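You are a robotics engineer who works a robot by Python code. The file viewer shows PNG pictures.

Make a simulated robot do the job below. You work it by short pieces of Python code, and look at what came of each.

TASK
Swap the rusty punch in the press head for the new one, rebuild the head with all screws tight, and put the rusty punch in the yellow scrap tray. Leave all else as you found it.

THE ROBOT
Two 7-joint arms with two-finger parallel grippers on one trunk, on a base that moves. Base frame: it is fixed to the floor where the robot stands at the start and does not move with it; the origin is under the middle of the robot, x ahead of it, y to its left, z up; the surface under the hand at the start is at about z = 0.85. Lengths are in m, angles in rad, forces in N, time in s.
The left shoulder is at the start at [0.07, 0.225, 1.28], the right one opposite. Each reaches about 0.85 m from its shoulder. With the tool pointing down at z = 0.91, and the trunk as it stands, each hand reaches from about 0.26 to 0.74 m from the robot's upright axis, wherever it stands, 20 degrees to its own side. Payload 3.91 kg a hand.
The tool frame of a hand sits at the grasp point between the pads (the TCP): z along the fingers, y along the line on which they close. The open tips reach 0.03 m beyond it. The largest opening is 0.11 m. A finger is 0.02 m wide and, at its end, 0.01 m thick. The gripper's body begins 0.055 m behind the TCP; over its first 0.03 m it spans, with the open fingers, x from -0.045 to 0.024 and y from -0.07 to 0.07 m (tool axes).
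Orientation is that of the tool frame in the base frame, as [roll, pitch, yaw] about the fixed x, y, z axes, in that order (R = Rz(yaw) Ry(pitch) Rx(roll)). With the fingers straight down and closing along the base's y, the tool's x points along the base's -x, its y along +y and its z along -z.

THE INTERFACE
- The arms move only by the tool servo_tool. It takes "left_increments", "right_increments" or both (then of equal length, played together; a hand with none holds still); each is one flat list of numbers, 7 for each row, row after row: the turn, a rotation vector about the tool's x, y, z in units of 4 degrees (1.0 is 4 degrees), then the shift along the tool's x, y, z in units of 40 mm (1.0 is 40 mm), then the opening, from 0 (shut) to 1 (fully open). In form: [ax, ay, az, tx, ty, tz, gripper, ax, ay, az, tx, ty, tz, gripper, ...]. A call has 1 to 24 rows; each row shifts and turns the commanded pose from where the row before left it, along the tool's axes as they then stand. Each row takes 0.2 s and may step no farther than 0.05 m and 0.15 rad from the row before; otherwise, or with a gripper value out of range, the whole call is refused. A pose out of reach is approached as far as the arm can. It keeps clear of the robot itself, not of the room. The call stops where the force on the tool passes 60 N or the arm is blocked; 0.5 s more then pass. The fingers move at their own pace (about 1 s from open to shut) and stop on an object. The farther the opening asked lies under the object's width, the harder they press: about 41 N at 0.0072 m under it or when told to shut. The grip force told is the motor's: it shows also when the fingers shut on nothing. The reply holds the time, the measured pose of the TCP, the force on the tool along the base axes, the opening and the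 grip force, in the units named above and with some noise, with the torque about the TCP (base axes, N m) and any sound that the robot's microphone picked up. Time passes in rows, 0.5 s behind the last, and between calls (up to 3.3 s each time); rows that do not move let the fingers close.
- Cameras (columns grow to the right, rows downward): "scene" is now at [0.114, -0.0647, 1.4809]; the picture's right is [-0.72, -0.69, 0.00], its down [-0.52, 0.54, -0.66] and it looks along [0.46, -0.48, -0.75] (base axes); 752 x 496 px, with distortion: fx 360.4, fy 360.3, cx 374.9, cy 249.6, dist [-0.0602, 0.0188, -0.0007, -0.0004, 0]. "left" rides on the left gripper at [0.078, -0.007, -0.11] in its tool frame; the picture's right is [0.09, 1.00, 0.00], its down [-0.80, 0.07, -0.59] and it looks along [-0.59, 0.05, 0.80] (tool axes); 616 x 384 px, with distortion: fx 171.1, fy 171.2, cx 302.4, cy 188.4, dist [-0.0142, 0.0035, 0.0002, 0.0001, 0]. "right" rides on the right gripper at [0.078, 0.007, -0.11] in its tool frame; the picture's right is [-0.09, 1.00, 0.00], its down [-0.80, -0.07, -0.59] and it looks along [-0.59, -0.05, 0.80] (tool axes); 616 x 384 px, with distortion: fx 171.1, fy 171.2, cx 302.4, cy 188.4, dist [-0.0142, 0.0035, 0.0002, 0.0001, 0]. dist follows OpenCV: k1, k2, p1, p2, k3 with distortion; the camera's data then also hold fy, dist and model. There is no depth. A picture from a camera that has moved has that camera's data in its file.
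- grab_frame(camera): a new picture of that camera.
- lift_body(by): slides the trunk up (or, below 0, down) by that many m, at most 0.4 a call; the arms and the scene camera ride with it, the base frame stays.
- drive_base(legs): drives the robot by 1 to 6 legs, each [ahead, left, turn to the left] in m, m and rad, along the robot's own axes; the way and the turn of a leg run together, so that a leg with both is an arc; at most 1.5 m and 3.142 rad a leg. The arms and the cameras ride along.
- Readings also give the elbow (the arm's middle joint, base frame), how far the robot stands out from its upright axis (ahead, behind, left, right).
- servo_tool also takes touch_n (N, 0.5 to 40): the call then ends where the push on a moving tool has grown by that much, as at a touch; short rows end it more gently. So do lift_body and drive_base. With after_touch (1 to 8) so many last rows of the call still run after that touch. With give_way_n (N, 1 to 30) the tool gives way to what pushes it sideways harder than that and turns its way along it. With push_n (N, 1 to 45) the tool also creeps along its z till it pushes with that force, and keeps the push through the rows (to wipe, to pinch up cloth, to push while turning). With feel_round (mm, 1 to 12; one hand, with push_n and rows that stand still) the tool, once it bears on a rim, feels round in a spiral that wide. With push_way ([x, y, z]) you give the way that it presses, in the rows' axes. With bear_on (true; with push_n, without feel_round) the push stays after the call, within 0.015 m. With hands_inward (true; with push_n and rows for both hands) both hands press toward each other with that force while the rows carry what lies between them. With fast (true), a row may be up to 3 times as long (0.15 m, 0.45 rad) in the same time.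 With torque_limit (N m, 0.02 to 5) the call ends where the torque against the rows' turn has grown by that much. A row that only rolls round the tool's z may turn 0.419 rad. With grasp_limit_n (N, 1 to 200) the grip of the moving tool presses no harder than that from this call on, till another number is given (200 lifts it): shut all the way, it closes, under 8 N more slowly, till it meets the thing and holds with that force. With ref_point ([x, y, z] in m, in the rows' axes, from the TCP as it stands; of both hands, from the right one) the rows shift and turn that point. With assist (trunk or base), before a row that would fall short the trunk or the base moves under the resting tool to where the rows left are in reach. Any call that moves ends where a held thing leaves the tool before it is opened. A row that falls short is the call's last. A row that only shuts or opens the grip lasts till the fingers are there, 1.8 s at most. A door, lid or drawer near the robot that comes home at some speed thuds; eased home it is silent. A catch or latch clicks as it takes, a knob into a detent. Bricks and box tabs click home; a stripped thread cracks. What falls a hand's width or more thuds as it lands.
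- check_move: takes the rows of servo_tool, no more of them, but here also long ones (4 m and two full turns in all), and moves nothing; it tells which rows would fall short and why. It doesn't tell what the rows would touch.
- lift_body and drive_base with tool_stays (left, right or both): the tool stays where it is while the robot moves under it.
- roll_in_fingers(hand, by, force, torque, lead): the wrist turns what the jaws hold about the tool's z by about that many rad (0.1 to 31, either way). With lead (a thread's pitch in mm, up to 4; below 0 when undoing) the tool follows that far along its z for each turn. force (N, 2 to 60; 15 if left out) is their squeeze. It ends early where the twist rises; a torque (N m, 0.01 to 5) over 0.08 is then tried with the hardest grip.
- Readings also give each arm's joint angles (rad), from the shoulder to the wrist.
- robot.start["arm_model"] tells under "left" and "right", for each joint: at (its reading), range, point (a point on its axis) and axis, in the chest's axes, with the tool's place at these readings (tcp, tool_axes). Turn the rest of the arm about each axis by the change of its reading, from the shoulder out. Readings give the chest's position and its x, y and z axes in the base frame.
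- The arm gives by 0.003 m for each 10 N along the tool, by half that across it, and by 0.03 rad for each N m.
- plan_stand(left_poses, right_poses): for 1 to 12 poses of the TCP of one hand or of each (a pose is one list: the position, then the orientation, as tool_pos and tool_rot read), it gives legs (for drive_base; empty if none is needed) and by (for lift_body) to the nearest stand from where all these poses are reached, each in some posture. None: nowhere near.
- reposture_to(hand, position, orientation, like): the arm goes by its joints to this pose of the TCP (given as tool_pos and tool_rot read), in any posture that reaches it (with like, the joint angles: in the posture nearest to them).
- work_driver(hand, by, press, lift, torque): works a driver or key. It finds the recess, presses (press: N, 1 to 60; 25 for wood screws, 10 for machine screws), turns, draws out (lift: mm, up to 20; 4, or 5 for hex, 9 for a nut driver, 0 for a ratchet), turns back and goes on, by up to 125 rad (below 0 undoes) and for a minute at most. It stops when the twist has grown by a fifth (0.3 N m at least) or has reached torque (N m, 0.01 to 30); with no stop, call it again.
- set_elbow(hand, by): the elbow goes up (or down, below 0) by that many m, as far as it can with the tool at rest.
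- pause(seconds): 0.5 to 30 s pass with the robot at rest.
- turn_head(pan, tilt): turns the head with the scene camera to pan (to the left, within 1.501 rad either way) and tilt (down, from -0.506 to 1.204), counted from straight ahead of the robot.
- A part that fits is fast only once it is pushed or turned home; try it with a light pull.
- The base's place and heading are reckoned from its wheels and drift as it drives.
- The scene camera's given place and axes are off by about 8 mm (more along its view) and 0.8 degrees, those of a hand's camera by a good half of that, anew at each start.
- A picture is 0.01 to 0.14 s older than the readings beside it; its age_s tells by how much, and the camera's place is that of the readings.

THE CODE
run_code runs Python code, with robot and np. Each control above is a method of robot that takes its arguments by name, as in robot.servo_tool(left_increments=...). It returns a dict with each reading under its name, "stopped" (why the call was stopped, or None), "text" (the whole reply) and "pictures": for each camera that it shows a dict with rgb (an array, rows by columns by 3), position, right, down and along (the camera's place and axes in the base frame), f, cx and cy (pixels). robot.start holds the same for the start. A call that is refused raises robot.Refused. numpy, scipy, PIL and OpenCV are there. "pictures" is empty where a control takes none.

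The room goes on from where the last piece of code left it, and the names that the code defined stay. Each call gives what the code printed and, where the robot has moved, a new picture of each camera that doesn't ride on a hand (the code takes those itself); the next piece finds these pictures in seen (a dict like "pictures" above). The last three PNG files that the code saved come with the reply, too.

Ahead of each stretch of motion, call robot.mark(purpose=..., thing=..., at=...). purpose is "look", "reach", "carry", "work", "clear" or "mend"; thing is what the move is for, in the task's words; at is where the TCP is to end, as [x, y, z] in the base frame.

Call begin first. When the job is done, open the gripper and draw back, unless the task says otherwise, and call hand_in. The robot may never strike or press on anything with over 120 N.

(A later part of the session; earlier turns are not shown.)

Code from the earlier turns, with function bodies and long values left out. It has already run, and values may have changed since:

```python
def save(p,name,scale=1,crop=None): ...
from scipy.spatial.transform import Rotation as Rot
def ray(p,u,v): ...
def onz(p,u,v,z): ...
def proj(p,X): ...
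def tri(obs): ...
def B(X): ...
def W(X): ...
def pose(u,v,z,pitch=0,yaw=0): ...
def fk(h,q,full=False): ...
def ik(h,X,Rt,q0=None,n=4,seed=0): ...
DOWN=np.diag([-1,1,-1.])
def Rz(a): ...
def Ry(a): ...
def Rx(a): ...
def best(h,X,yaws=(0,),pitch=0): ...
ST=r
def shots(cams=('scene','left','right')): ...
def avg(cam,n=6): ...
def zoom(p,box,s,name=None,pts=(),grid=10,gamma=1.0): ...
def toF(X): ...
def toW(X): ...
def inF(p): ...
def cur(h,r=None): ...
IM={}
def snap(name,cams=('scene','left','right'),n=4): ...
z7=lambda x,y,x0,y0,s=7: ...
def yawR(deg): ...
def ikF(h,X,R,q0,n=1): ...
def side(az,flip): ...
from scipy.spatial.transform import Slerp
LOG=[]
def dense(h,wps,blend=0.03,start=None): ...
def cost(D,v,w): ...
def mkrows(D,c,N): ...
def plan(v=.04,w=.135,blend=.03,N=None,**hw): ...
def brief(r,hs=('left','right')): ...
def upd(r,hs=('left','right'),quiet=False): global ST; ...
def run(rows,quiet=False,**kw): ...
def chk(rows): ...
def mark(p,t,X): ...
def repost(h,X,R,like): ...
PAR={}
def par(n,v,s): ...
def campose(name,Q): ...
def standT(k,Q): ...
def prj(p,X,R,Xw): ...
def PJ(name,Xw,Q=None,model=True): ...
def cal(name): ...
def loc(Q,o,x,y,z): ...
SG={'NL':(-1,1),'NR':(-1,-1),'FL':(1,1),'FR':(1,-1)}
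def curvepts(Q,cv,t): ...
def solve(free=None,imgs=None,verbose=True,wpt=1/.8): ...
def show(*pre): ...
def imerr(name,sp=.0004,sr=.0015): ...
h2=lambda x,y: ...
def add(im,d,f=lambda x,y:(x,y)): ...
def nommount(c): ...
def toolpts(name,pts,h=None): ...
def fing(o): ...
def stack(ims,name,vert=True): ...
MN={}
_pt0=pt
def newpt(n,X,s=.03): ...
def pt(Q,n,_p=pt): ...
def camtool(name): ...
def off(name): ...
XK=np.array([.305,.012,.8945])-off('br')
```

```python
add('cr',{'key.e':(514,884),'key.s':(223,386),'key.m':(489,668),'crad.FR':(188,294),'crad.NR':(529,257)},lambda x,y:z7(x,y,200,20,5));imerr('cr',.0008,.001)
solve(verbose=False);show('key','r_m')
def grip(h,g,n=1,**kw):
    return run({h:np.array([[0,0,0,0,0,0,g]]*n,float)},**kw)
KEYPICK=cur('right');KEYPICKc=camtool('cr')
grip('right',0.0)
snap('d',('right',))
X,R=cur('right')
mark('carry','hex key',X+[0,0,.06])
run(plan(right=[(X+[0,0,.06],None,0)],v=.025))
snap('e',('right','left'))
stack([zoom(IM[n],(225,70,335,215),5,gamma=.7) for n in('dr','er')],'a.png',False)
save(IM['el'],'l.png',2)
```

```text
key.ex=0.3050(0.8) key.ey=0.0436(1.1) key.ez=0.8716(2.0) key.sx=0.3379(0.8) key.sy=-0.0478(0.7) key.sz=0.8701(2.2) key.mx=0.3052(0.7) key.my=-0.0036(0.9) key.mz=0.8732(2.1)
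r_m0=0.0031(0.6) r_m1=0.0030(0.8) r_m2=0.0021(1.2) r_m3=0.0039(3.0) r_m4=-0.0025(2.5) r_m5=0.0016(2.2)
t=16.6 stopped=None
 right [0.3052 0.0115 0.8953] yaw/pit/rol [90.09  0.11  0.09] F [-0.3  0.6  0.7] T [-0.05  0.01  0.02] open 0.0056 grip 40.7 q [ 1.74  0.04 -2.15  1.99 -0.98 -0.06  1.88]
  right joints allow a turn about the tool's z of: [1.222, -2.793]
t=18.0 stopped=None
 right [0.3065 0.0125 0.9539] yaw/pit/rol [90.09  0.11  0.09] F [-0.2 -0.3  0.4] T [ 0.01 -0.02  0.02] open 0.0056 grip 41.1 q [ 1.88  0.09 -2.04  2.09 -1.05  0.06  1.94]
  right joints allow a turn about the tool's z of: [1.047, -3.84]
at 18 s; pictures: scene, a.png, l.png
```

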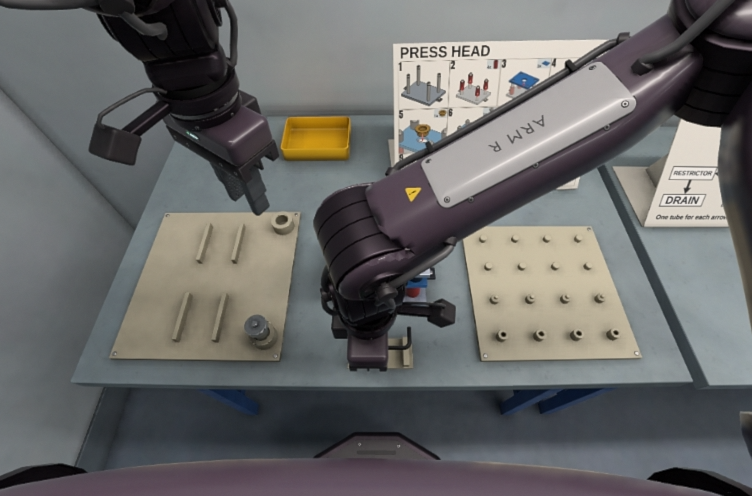

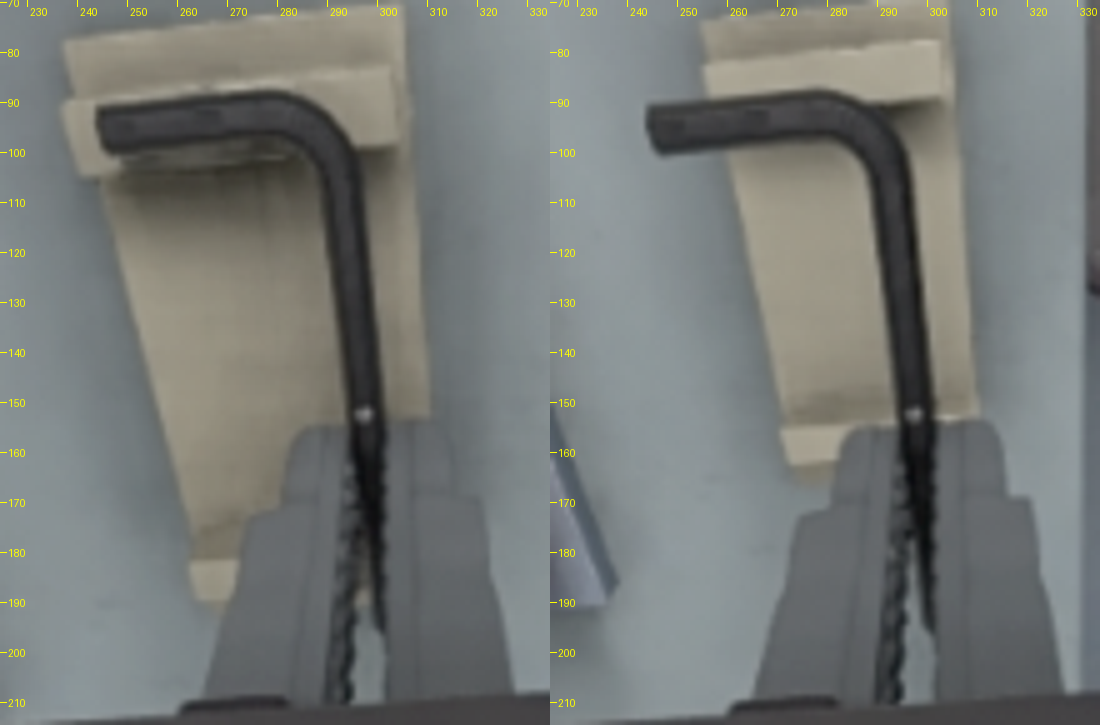

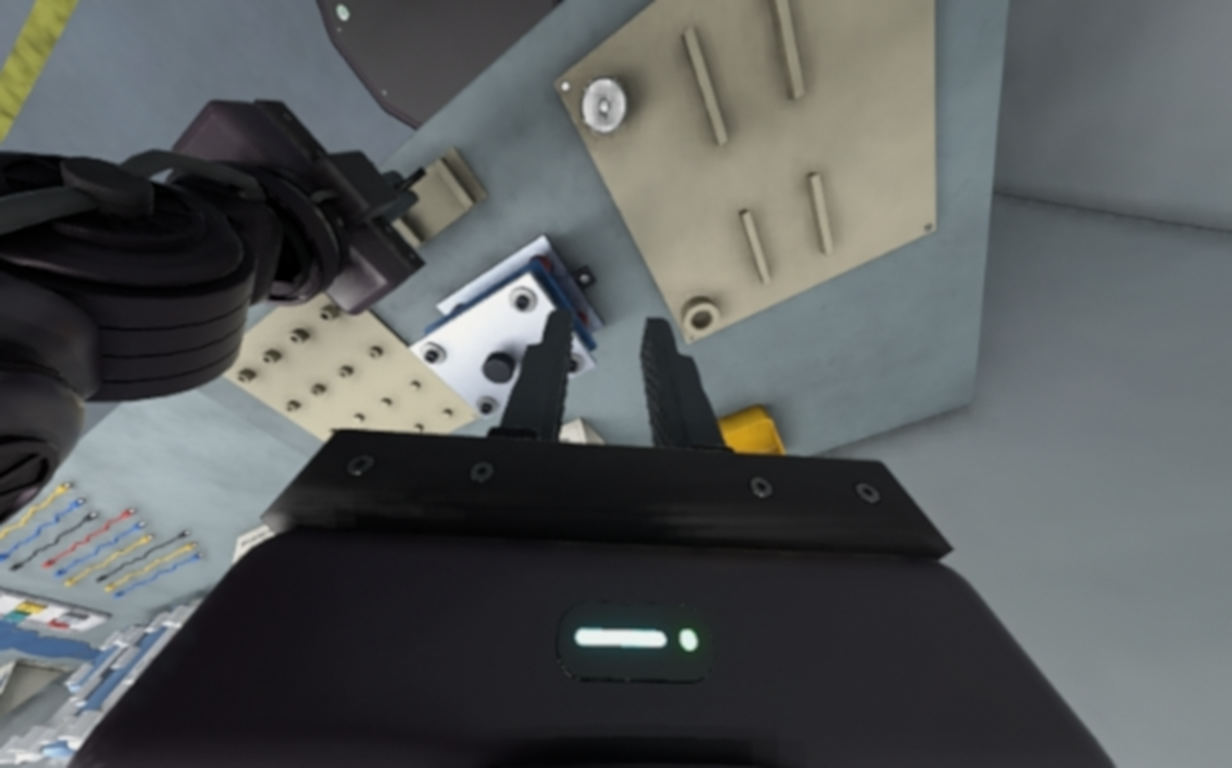

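```python
for n in('br','cr','dr','er'): print(n,camtool(n)[0],off(n))
Xc,Rc=camtool('dr')
KR={k:Rc.T@(pt(PAR,'key.'+k)-Xc) for k in 'esm'};print(KR)
RH=side(np.radians(60),False);XH=np.array([.41,-.03,1.10])
corner=XH+RH@np.array([KR['s'][0],0,KR['s'][2]])
RL=yawR(-30);XL=corner-RL@np.array([.004,0,.017]);print(corner,XL)
R0=cur('right')[1];Rm=Slerp([0,1],Rot.from_matrix([R0,RH]))(.4).as_matrix()
rows=plan(right=[([.335,0,1.04],Rm,0),(XH,RH,0)],left=[(XL+[0,.06,.07],RL,.25),(XL+[0,0,.055],RL,.22)],blend=.06)
r=chk(rows)
if 'short' not in r['text']:
    mark('carry','hex key (hand-over)',XH)
    run(rows);snap('f')
    save(IM['fl'],'l.png',2);save(IM['fr'],'r.png',2)
```

```text
br [0.2987 0.0008 0.99  ] [-0.0013  0.0014 -0.0005]
cr [0.3049 0.0113 0.8934] [-0.0008 -0.0002 -0.0004]
dr [0.3053 0.0116 0.894 ] [ 0.0001  0.     -0.0013]
er [0.3052 0.0128 0.9538] [-0.0013  0.0002 -0.0001]
{'e': array([-0.0321,  0.0002,  0.0224]), 's': array([ 0.0594, -0.0325,  0.0241]), 'm': array([0.0151, 0.0001, 0.0209])}
[0.3706 0.0206 1.1   ] [0.3741 0.0186 1.117 ]
rows 21 every row is in reach
t=23.6 stopped=None
 right [ 0.4096 -0.0311  1.1009] yaw/pit/rol [-30.07  -0.06  90.05] F [ 0.5 -0.3  0.6] T [-0.04 -0.01  0.01] open 0.0056 grip 41.2 q [ 1.18  1.23 -1.95  2.33  0.46  0.06  2.55]
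 left [0.3739 0.0149 1.1732] yaw/pit/rol [-30.07   0.23   0.09] F [-0.1 -0.  -0.1] T [-0.01 -0.01  0.02] open 0.0246 grip 0.1 q [ 2.39  0.29 -1.88  1.98 -1.19  0.7   2.75]
  left joints allow a turn about the tool's z of: [6.109, -0.175] | right joints allow a turn about the tool's z of: [0.349, -5.585]
at 24 s; pictures: scene, l.png, r.png
```

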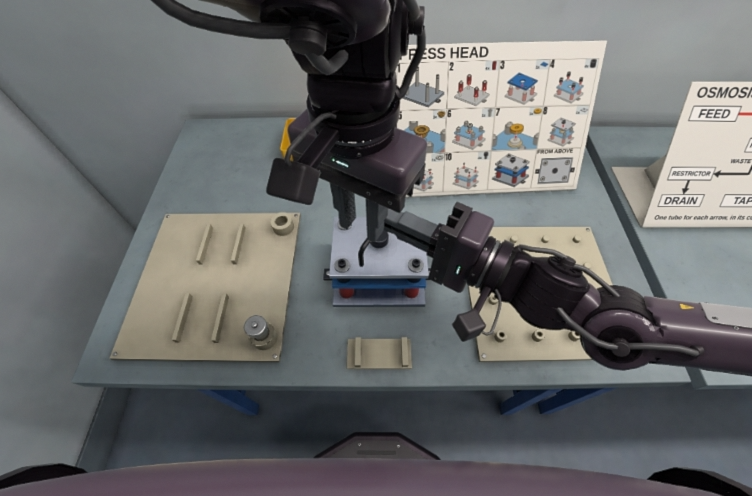

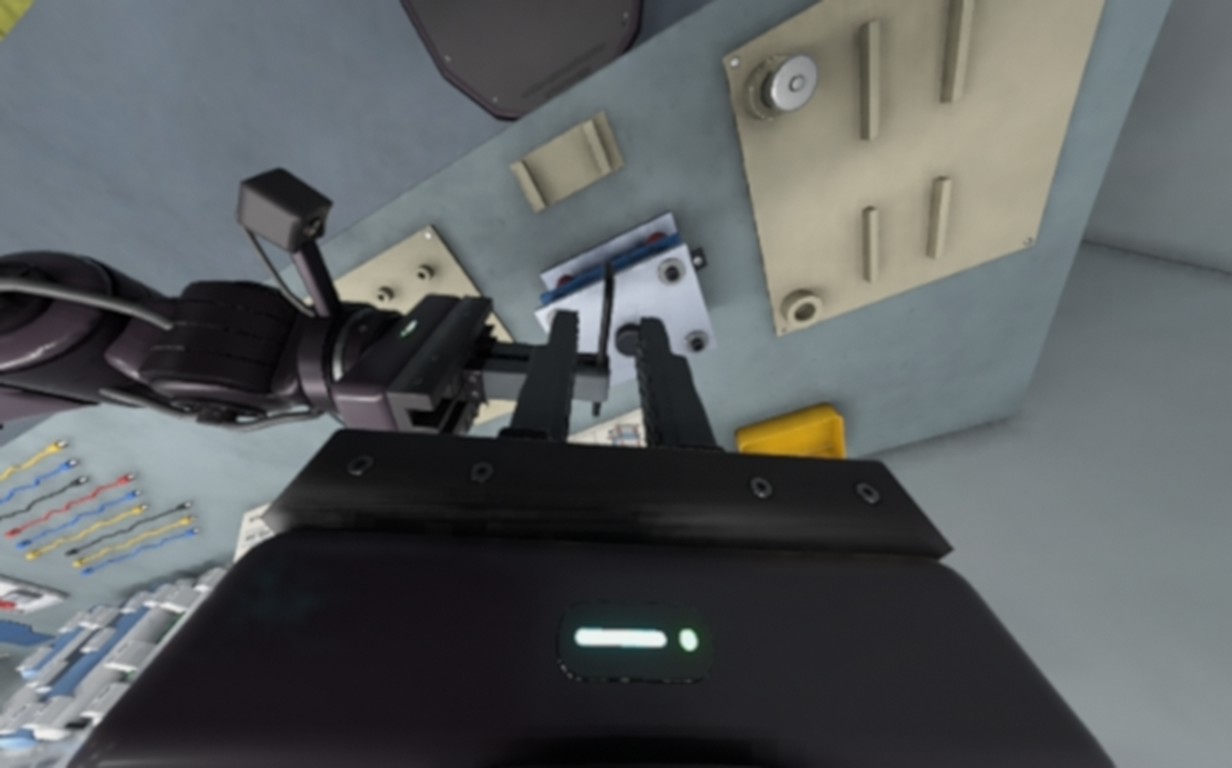

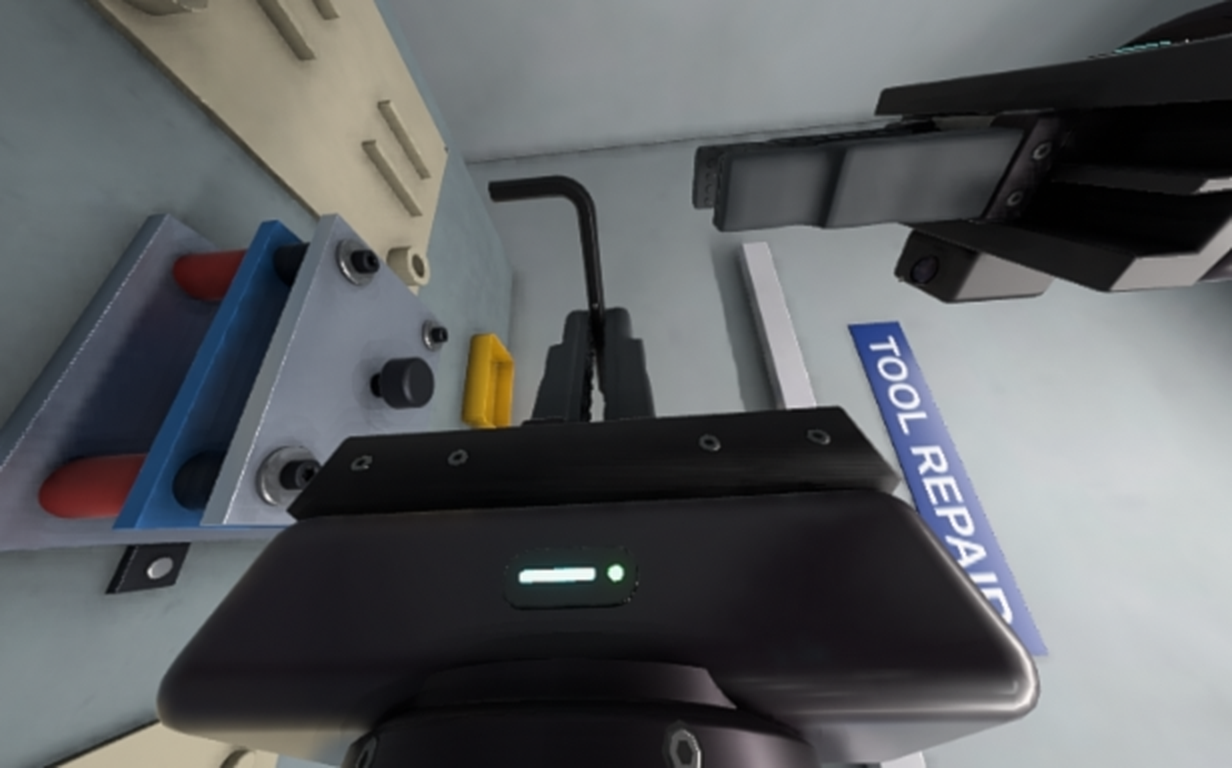

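```python
def campose_now(h):
    p=inF(robot.grab_frame(camera=h)['pictures'][h]);p['cam']=h;IM['_']=p;return camtool('_')
for n in('fl','fr'): print(camtool(n)[0],off(n),Rot.from_matrix(camtool(n)[1]@IM[n]['tool'][IM[n]['cam']][1].T).as_rotvec())
allp=[o+'.'+k for o in('plate','scr','crad','padL','padR') for k in SG]+['knob.c']+['hole.%d'%i for i in range(4)]
AP=lambda:np.array([pt(PAR,n) for n in allp])
zoom(IM['fr'],(90,90,240,275),6,'a.png',gamma=.7,pts=PJ('fr',AP()))
Xc,Rc=camtool('fr');KW=np.array([Xc+Rc@KR[k] for k in 'esm'])
zoom(IM['fl'],(190,45,380,215),6,'b.png',gamma=.7,pts=PJ('fl',np.vstack([AP(),KW])))
Xl,Rl=camtool('fl')
zoom(IM['fr'],(230,55,400,180),7,'c.png',gamma=.7,pts=PJ('fr',np.vstack([KW,np.array(fing(.0246))@Rl.T+Xl])))
```

```text
[0.3732 0.0154 1.1725] [-0.0007  0.0004 -0.0007] [-0.0021  0.      0.0034]
[ 0.41   -0.0315  1.1012] [ 0.0004 -0.0005  0.0003] [ 0.0006 -0.0017  0.0006]
at 24 s; pictures: a.png, b.png, c.png
```

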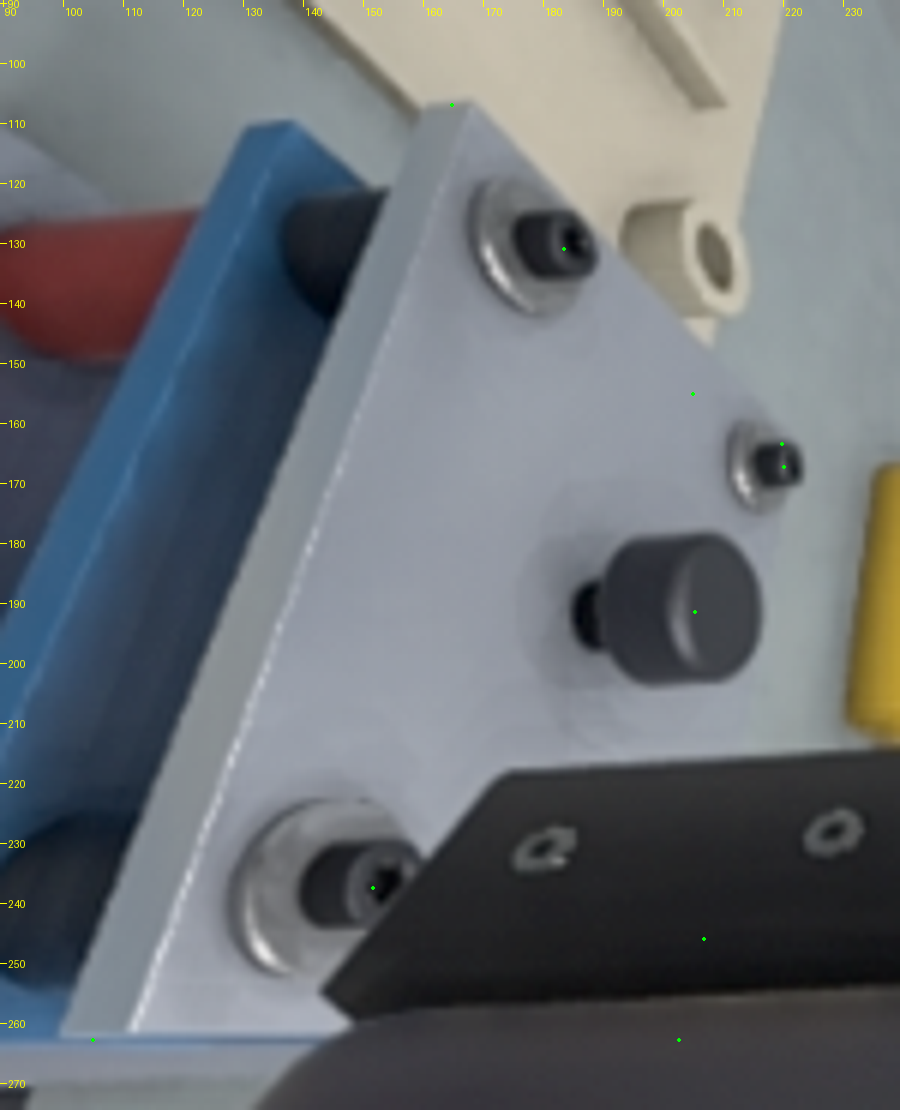

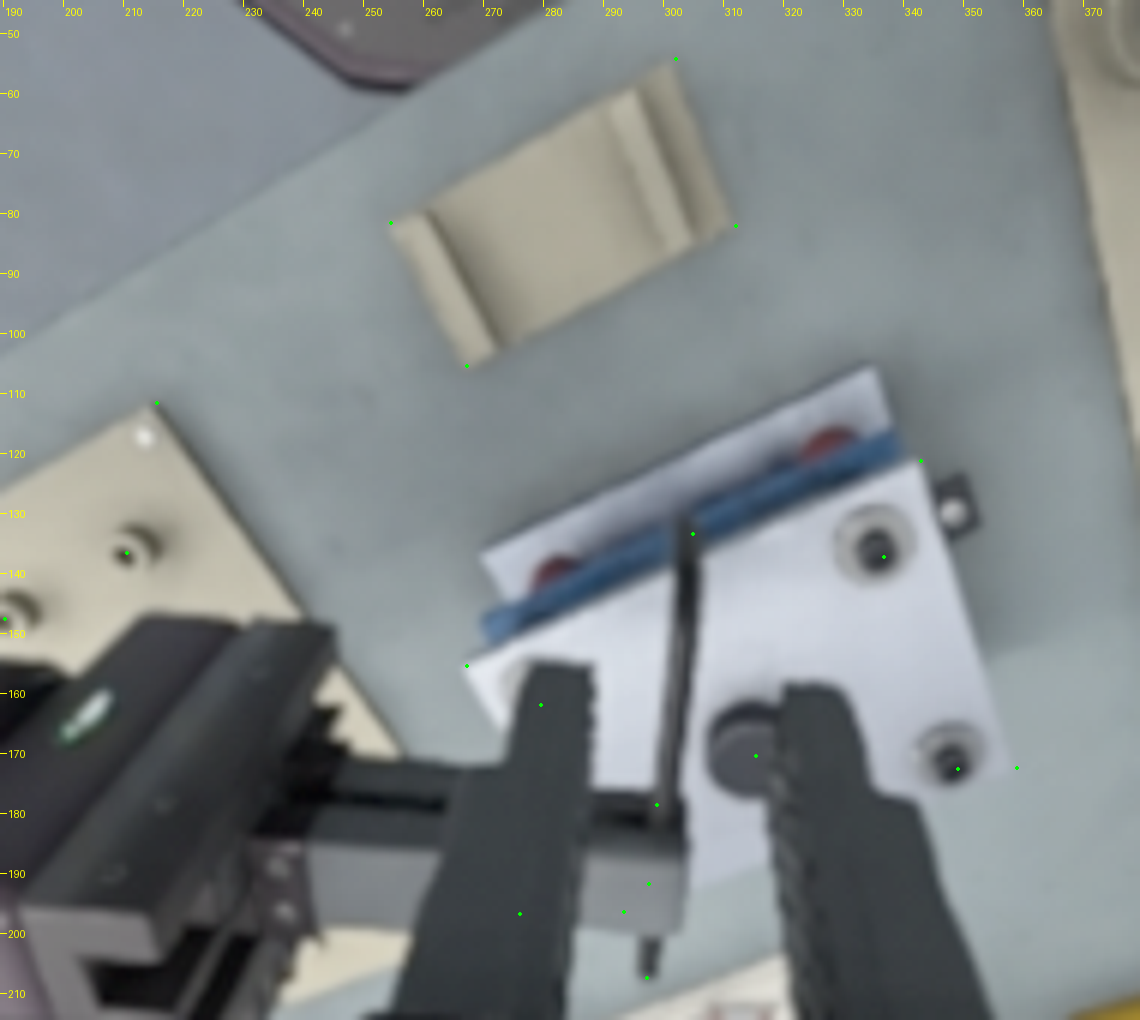

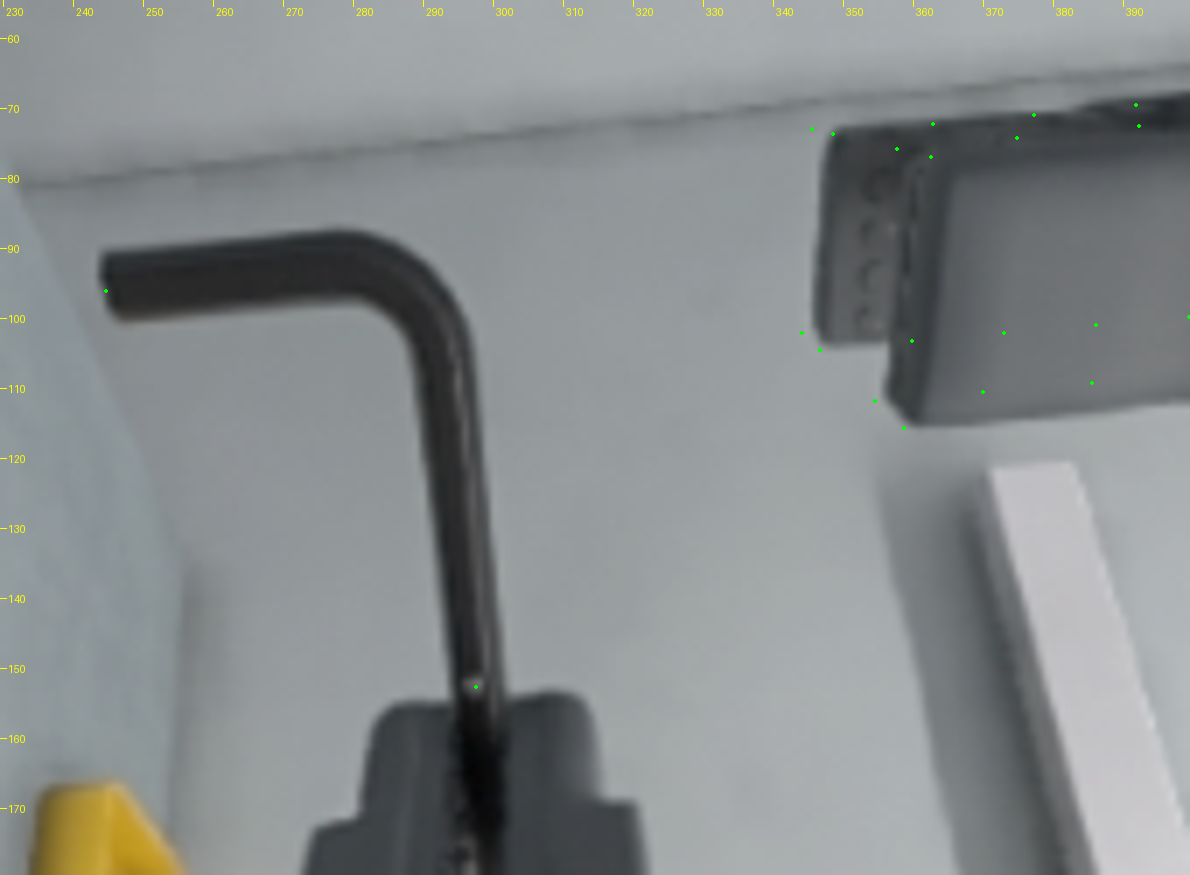

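```python
add('fr',{'plate.NL':(473,101),'plate.NR':(130,1032),'scr.NL':(574,243),'scr.FL':(789,466),'scr.NR':(385,884),'knob.c':(722,607)},lambda x,y:z7(x,y,90,90,6));imerr('fr',.0006,.001)
add('fl',{'plate.NL':(918,459),'plate.NR':(463,665),'scr.NL':(878,554),'scr.FL':(952,766),'crad.NL':(672,61),'crad.FL':(733,224),'crad.NR':(389,225),'crad.FR':(466,367),'padR.NL':(153,402),'hole.0':(125,552)},lambda x,y:z7(x,y,190,45,6));imerr('fl',.0006,.001)
add('fl',{'padL.NR':(724,56),'padL.FR':(778,336),'padL.FL':(1035,246)},h2)
solve();show('s_m','l_m','r_m','fz','fh','fo','padR','plate','kn','sx','sy','scr','hole','key')
CMD={}
def sync(*hs):
    for h in hs: CMD[h]=campose_now(h)
sync('left','right')
_dense=dense
def dense(h,wps,blend=0.03,start=None): return _dense(h,wps,blend,start or CMD[h])
_run=run
def run(rows,quiet=False,resync=True,**kw):
    r=_run(rows,quiet,**kw)
    if resync:
        sync(*rows)
        if not quiet:
            for h in rows: print('   cam-derived',h,CMD[h][0],Rot.from_matrix(CMD[h][1]@DOWN.T).as_euler('ZYX',degrees=True).round(2))
    return r
Xc,Rc=camtool('dr');KR={k:Rc.T@(pt(PAR,'key.'+k)-Xc) for k in 'esm'};print(KR)
Xc,Rc=CMD['right'];zk=(KR['s'][2]+KR['e'][2])/2
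corner=Xc+Rc@np.array([KR['s'][0],0,zk])
RL=np.stack([Rc[:,0],Rc[:,2],-Rc[:,1]],1);XL=corner-RL@np.array([.004,0,.0175]);print(corner,XL,np.linalg.det(RL))
rows=plan(left=[(XL,RL,.2)],v=.02)
r=chk(rows)
if 'short' not in r['text']:
    mark('reach','hex key (hand-over)',XL)
    run(rows,touch_n=6);snap('g');brief(ST,('right',))
    zoom(IM['gl'],(240,100,360,220),8,'a.png',gamma=.7)
    zoom(IM['gr'],(230,20,450,220),5,'b.png',gamma=.7)
```

```text
{'Tl': 0.3, 'Tr': 0.3, 'al': 0.2, 'ar': 0.39, 'as': 0.21, 'bl': 0.45, 'br': 0.29, 'cr': 0.23, 'fl': 0.24, 'fr': 0.39}
s_m0=0.0047(2.1) s_m1=-0.0044(2.7) s_m2=0.0047(1.6) s_m3=-0.0003(4.5) s_m4=-0.0075(3.5) s_m5=0.0015(2.6)
l_m0=-0.0014(0.5) l_m1=-0.0009(0.7) l_m2=0.0077(1.0) l_m3=-0.0050(2.8) l_m4=0.0027(2.2) l_m5=-0.0010(2.2)
r_m0=0.0027(0.5) r_m1=0.0032(0.7) r_m2=0.0005(0.7) r_m3=0.0016(2.7) r_m4=-0.0009(2.2) r_m5=0.0016(2.0)
fz=0.0287(0.7)
fhx=0.0095(0.3)
fo=0.0009(0.3)
padRx=0.4448(1.0) padRy=-0.3140(0.9) padRz=0.8563(1.3) padRa=0.0002(3.1) padRhx=0.1393(0.7) padRhy=0.1401(0.7)
platex=0.4745(0.7) platey=-0.0037(0.5) platez=0.9570(0.9) platea=0.0019(2.9) platehx=0.0594(0.4) platehy=0.0796(0.4)
knobz=0.9842(1.0)
sx=0.0417(0.3)
sy=0.0599(0.3)
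scrz=0.9690(0.9)
holex=-0.1000(0.9) holed=0.0660(0.5) holez=0.8724(1.8)
key.ex=0.3048(0.7) key.ey=0.0431(1.1) key.ez=0.8737(1.7) key.sx=0.3377(0.8) key.sy=-0.0482(0.6) key.sz=0.8725(1.8) key.mx=0.3051(0.7) key.my=-0.0041(0.9) key.mz=0.8755(1.7)
{'e': array([-0.0316,  0.0004,  0.0203]), 's': array([ 0.0598, -0.0322,  0.0217]), 'm': array([0.0156, 0.0003, 0.0186])}
[0.3688 0.0165 1.1011] [0.3722 0.0145 1.1186] 1.000000000000002
rows 6 every row is in reach
t=26.4 stopped=None
 left [0.373  0.0152 1.1187] yaw/pit/rol [-29.9    0.     0.38] F [ 0.5 -0.8  0. ] T [ 0.   -0.05  0.01] open 0.0223 grip 0.1 q [ 2.3   0.26 -1.94  2.03 -1.12  0.55  2.81]
  left joints allow a turn about the tool's z of: [6.109, -0.175]
   cam-derived left [0.3724 0.0145 1.1188] [-30.01   0.12   0.36]
t=26.4 stopped=None
 right [ 0.41   -0.0322  1.0998] yaw/pit/rol [-30.07   0.06  90.05] F [ 0.  -0.4 -0.4] T [-0.    0.01  0.  ] open 0.0056 grip 41.2 q [ 1.18  1.23 -1.94  2.33  0.46  0.06  2.55]
  left joints allow a turn about the tool's z of: [6.109, -0.175]
at 26 s; pictures: scene, a.png, b.png
```

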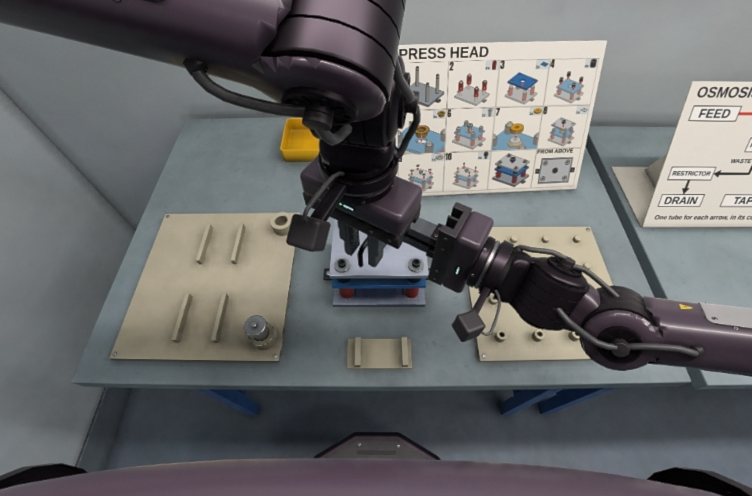

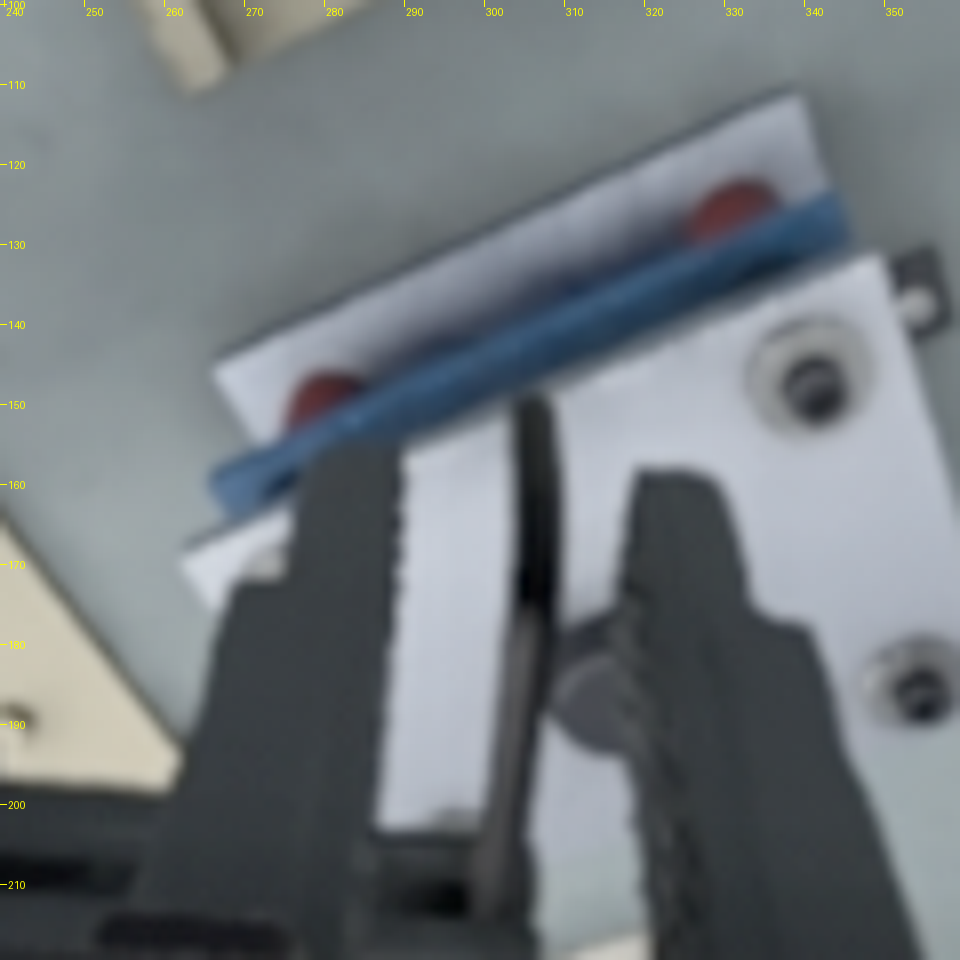

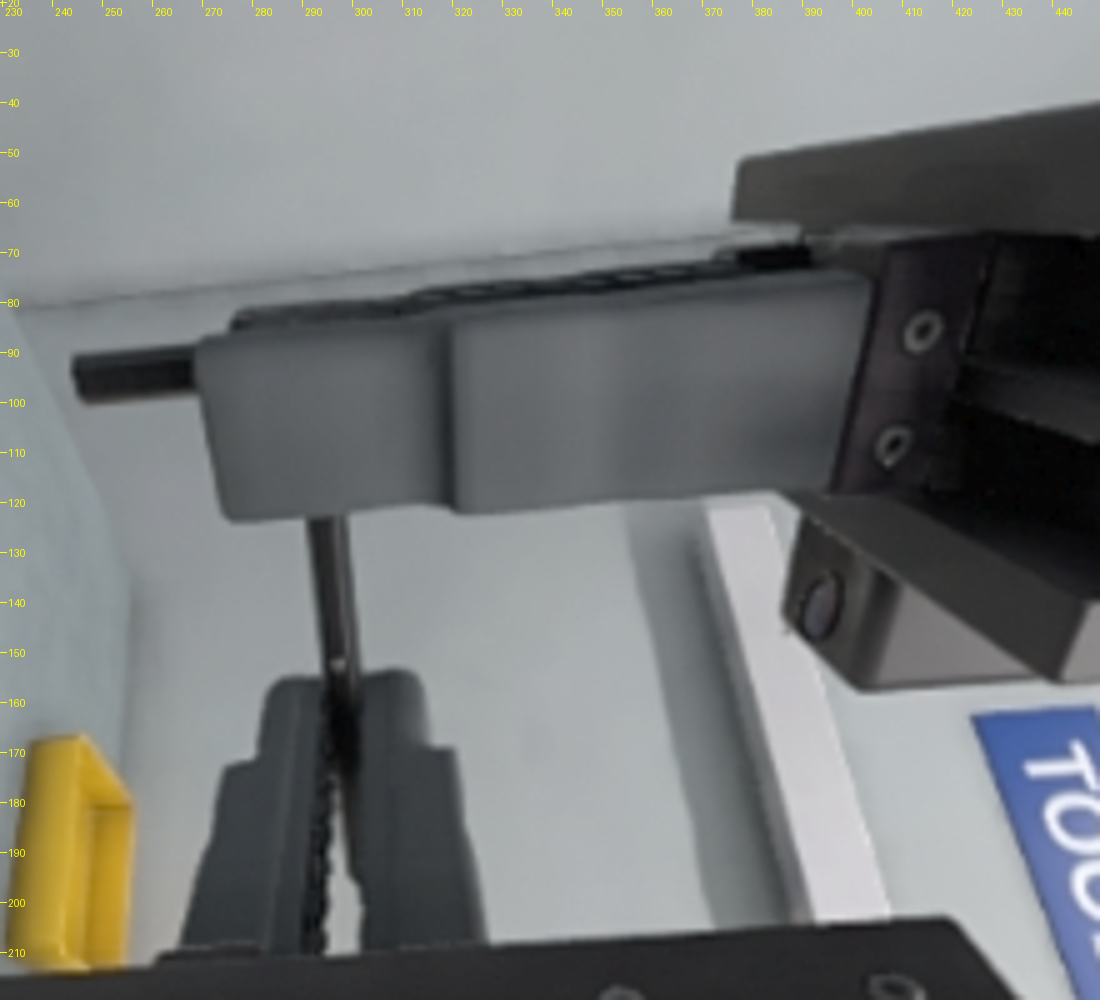

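```python
run({'left':np.array([[0,0,0,0,.0018/.04,0,.12],[0,0,0,0,0,0,0.]])})
brief(ST,('right',))
snap('h',('left','right'))
zoom(IM['hl'],(240,100,360,220),6,'a.png',gamma=.7)
zoom(IM['hr'],(230,60,350,180),8,'b.png',gamma=.7)
```

```text
t=27.4 stopped=None
 left [0.3745 0.015  1.119 ] yaw/pit/rol [-29.96  -0.29   0.21] F [-0.3 -0.1  0.8] T [-0.01  0.02 -0.01] open 0.0053 grip 41.1 q [ 2.3   0.27 -1.94  2.03 -1.12  0.55  2.8 ]
  left joints allow a turn about the tool's z of: [6.109, -0.175]
   cam-derived left [0.3738 0.0171 1.1181] [-29.97  -0.16   0.27]
t=27.4 stopped=None
 right [ 0.4101 -0.0323  1.0995] yaw/pit/rol [-30.07   0.06  89.93] F [0.2 0.6 0.3] T [-0.03 -0.01  0.  ] open 0.0056 grip 40.9 q [ 1.18  1.23 -1.95  2.33  0.46  0.06  2.55]
  left joints allow a turn about the tool's z of: [6.109, -0.175]
at 27 s; pictures: scene, a.png, b.png
```

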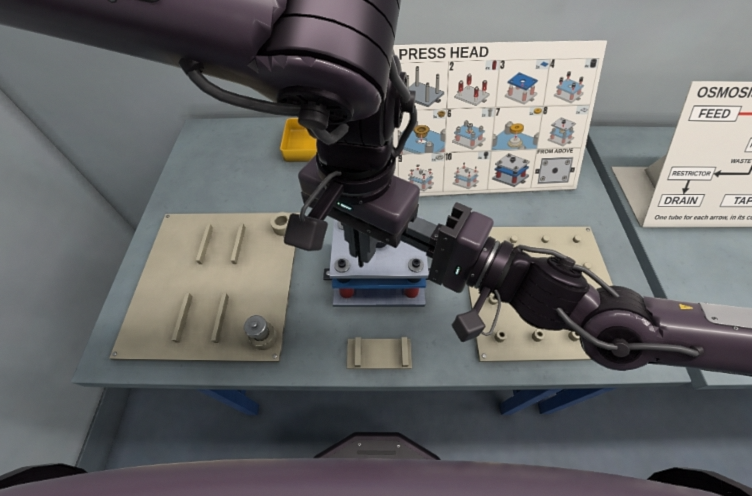

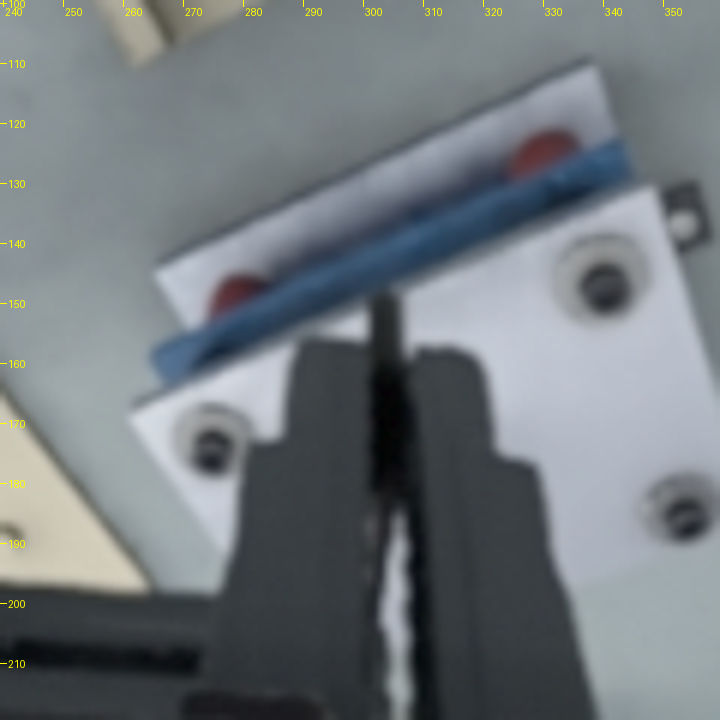

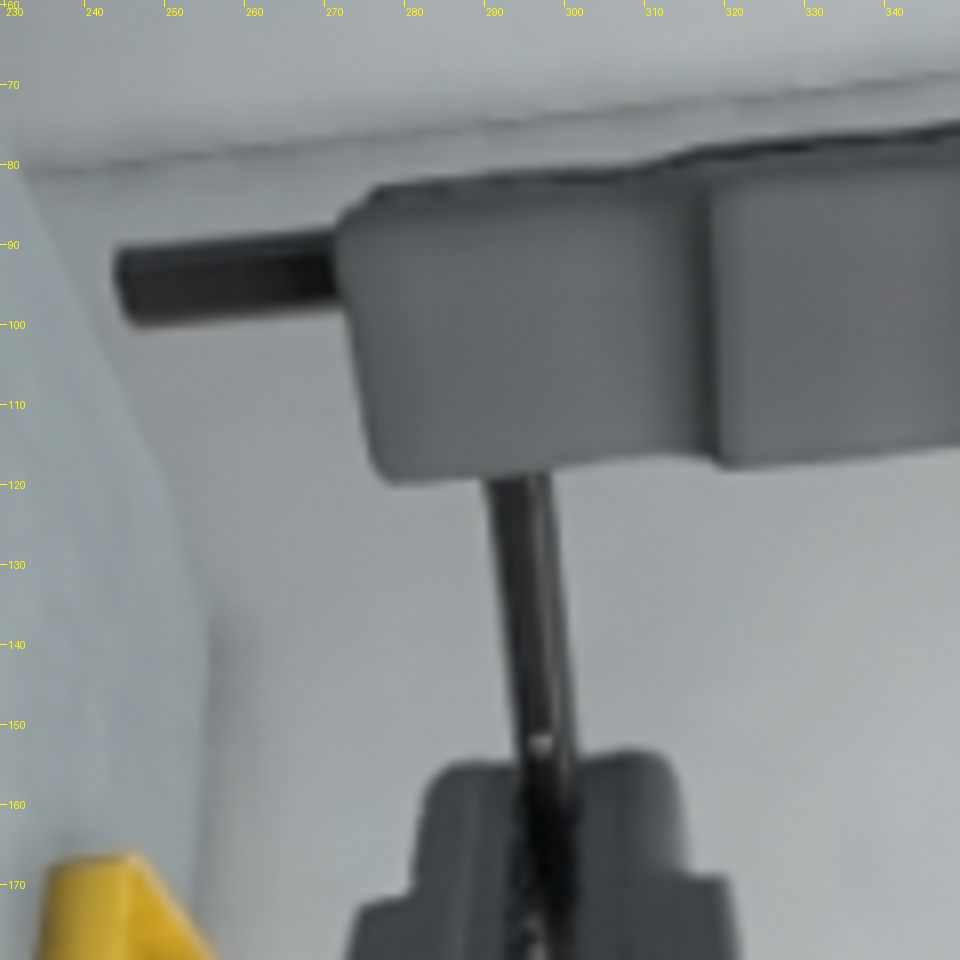

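```python
HO={h:camtool('h'+h[0]) for h in('left','right')};HOq={h:ST[h+'_joint angles'] for h in HO}
Xl,Rl=HO['left']
def onplane(name,u,v,X0,n):
    o,d=ray(cal(name),u,v);return o+d*((X0-o)@n)/(d@n)
tip=onplane('hr',*z7(121,286,230,60,8),Xl,Rl[:,1]);b=onplane('hr',*z7(335,269,230,60,8),Xl,Rl[:,1])
TIP=Rl.T@(tip-Xl);print('tip in left tool',TIP,Rl.T@(b-Xl),Rl.T@(onplane('hr',*z7(517,485,230,60,8),Xl,Rl[:,1])-Xl),Rl.T@(onplane('hr',*z7(546,735,230,60,8),Xl,Rl[:,1])-Xl))
print('left cam sees',PJ('hl',[tip,tip+Rl[:,0]*.003],model=False))
Xr,Rr_=CMD['right']
XW=np.array([.475,-.225,1.05]);RW=Rx(np.radians(25))@yawR(90);print(RW[:,2])
mark('clear','hex key (right hand lets go)',XW)
grip('right',.22)
rows=plan(right=[(Xr-Rr_[:,2]*.06,Rr_,.22),(XW,RW,.22)],blend=.04)
r=chk(rows)
if 'short' not in r['text']:
    run(rows)
    s=pt(PAR,'scr.NL');RL=yawR(-130);XL=s+[0,0,.007]-RL@TIP
    rows=plan(left=[(XL+[0,0,.045],yawR(-115),0),(XL,RL,0)],v=.03)
    r=chk(rows)
    if 'short' not in r['text']:
        mark('carry','hex key to the near left screw',XL);run(rows);snap('i')
        save(IM['il'],'l.png',2);save(IM['ir'],'r.png',2)
```

```text
tip in left tool [0.0051 0.     0.0503] [0.0046 0.     0.0312] [-0.015   0.      0.0175] [-0.0406  0.      0.0175]
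left cam sees [[303.8403 150.5701]
 [304.1408 147.6439]]
[ 0.      0.4226 -0.9063]
t=28.2 stopped=None
 right [ 0.4104 -0.0323  1.1001] yaw/pit/rol [-30.07   0.06  90.05] F [-0.1 -1.7  0.8] T [ 0.05 -0.02 -0.04] open 0.0245 grip 0.1 q [ 1.18  1.23 -1.94  2.33  0.46  0.06  2.55]
  right joints allow a turn about the tool's z of: [0.349, -5.585]
   cam-derived right [ 0.41   -0.0311  1.1012] [-30.04  -0.04  90.1 ]
rows 20 every row is in reach
t=32.5 stopped=None
 right [ 0.4737 -0.2256  1.049 ] yaw/pit/rol [ 89.63 -25.15   0.15] F [-0.3  0.2  0.8] T [ 0.01 -0.02  0.01] open 0.0245 grip 0.0 q [ 1.92  1.1  -1.96  1.84 -1.14  0.44  0.81]
  right joints allow a turn about the tool's z of: [2.269, -3.84]
   cam-derived right [ 0.4728 -0.2254  1.0496] [ 89.61 -25.03   0.13]
rows 16 every row is in reach
t=36.1 stopped=None
 left [0.4291 0.0515 1.0265] yaw/pit/rol [-130.23   -0.06   -0.15] F [ 0.9 -0.2 -0.1] T [ 0.01 -0.02 -0.01] open 0.0053 grip 40.7 q [ 2.22  0.21 -2.28  1.92 -0.85  0.42  0.94]
  left joints allow a turn about the tool's z of: [4.014, -2.269]
   cam-derived left [0.4289 0.0511 1.0271] [-130.15    0.     -0.15]
at 36 s; pictures: scene, l.png, r.png
```

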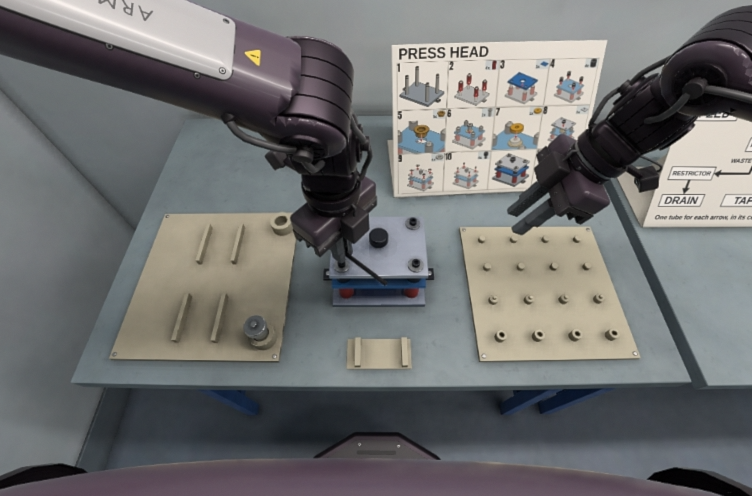

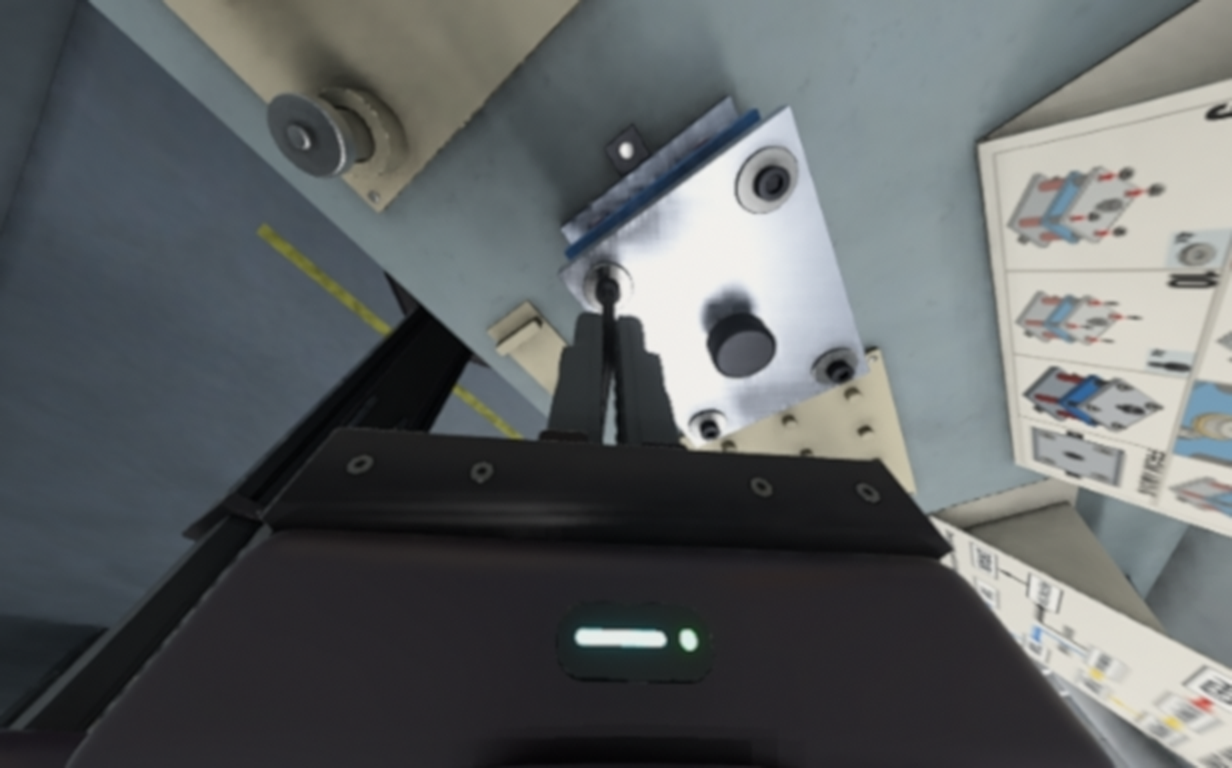

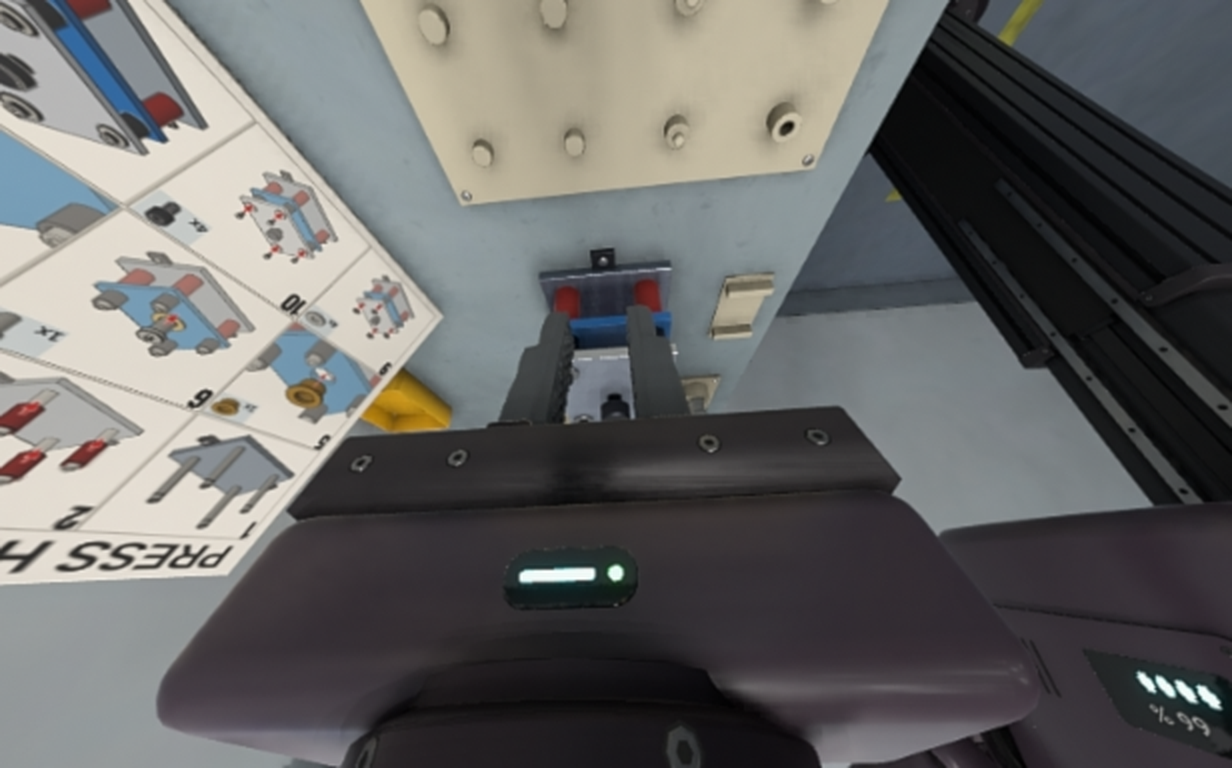

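```python
Xl,Rl=camtool('il');tipw=Xl+Rl@TIP;print(tipw-pt(PAR,'scr.NL'))
zoom(IM['il'],(270,45,440,225),6,'a.png',gamma=.8,pts=PJ('il',np.vstack([AP(),tipw])))
zoom(IM['il'],(285,122,325,165),20,'b.png',gamma=.6,pts=PJ('il',np.vstack([AP(),tipw])),grid=5)
zoom(IM['ir'],(200,0,430,215),5,'c.png',gamma=.8,pts=PJ('ir',AP()))
```

```text
[-0.0006 -0.0011  0.0078]
at 36 s; pictures: a.png, b.png, c.png
```

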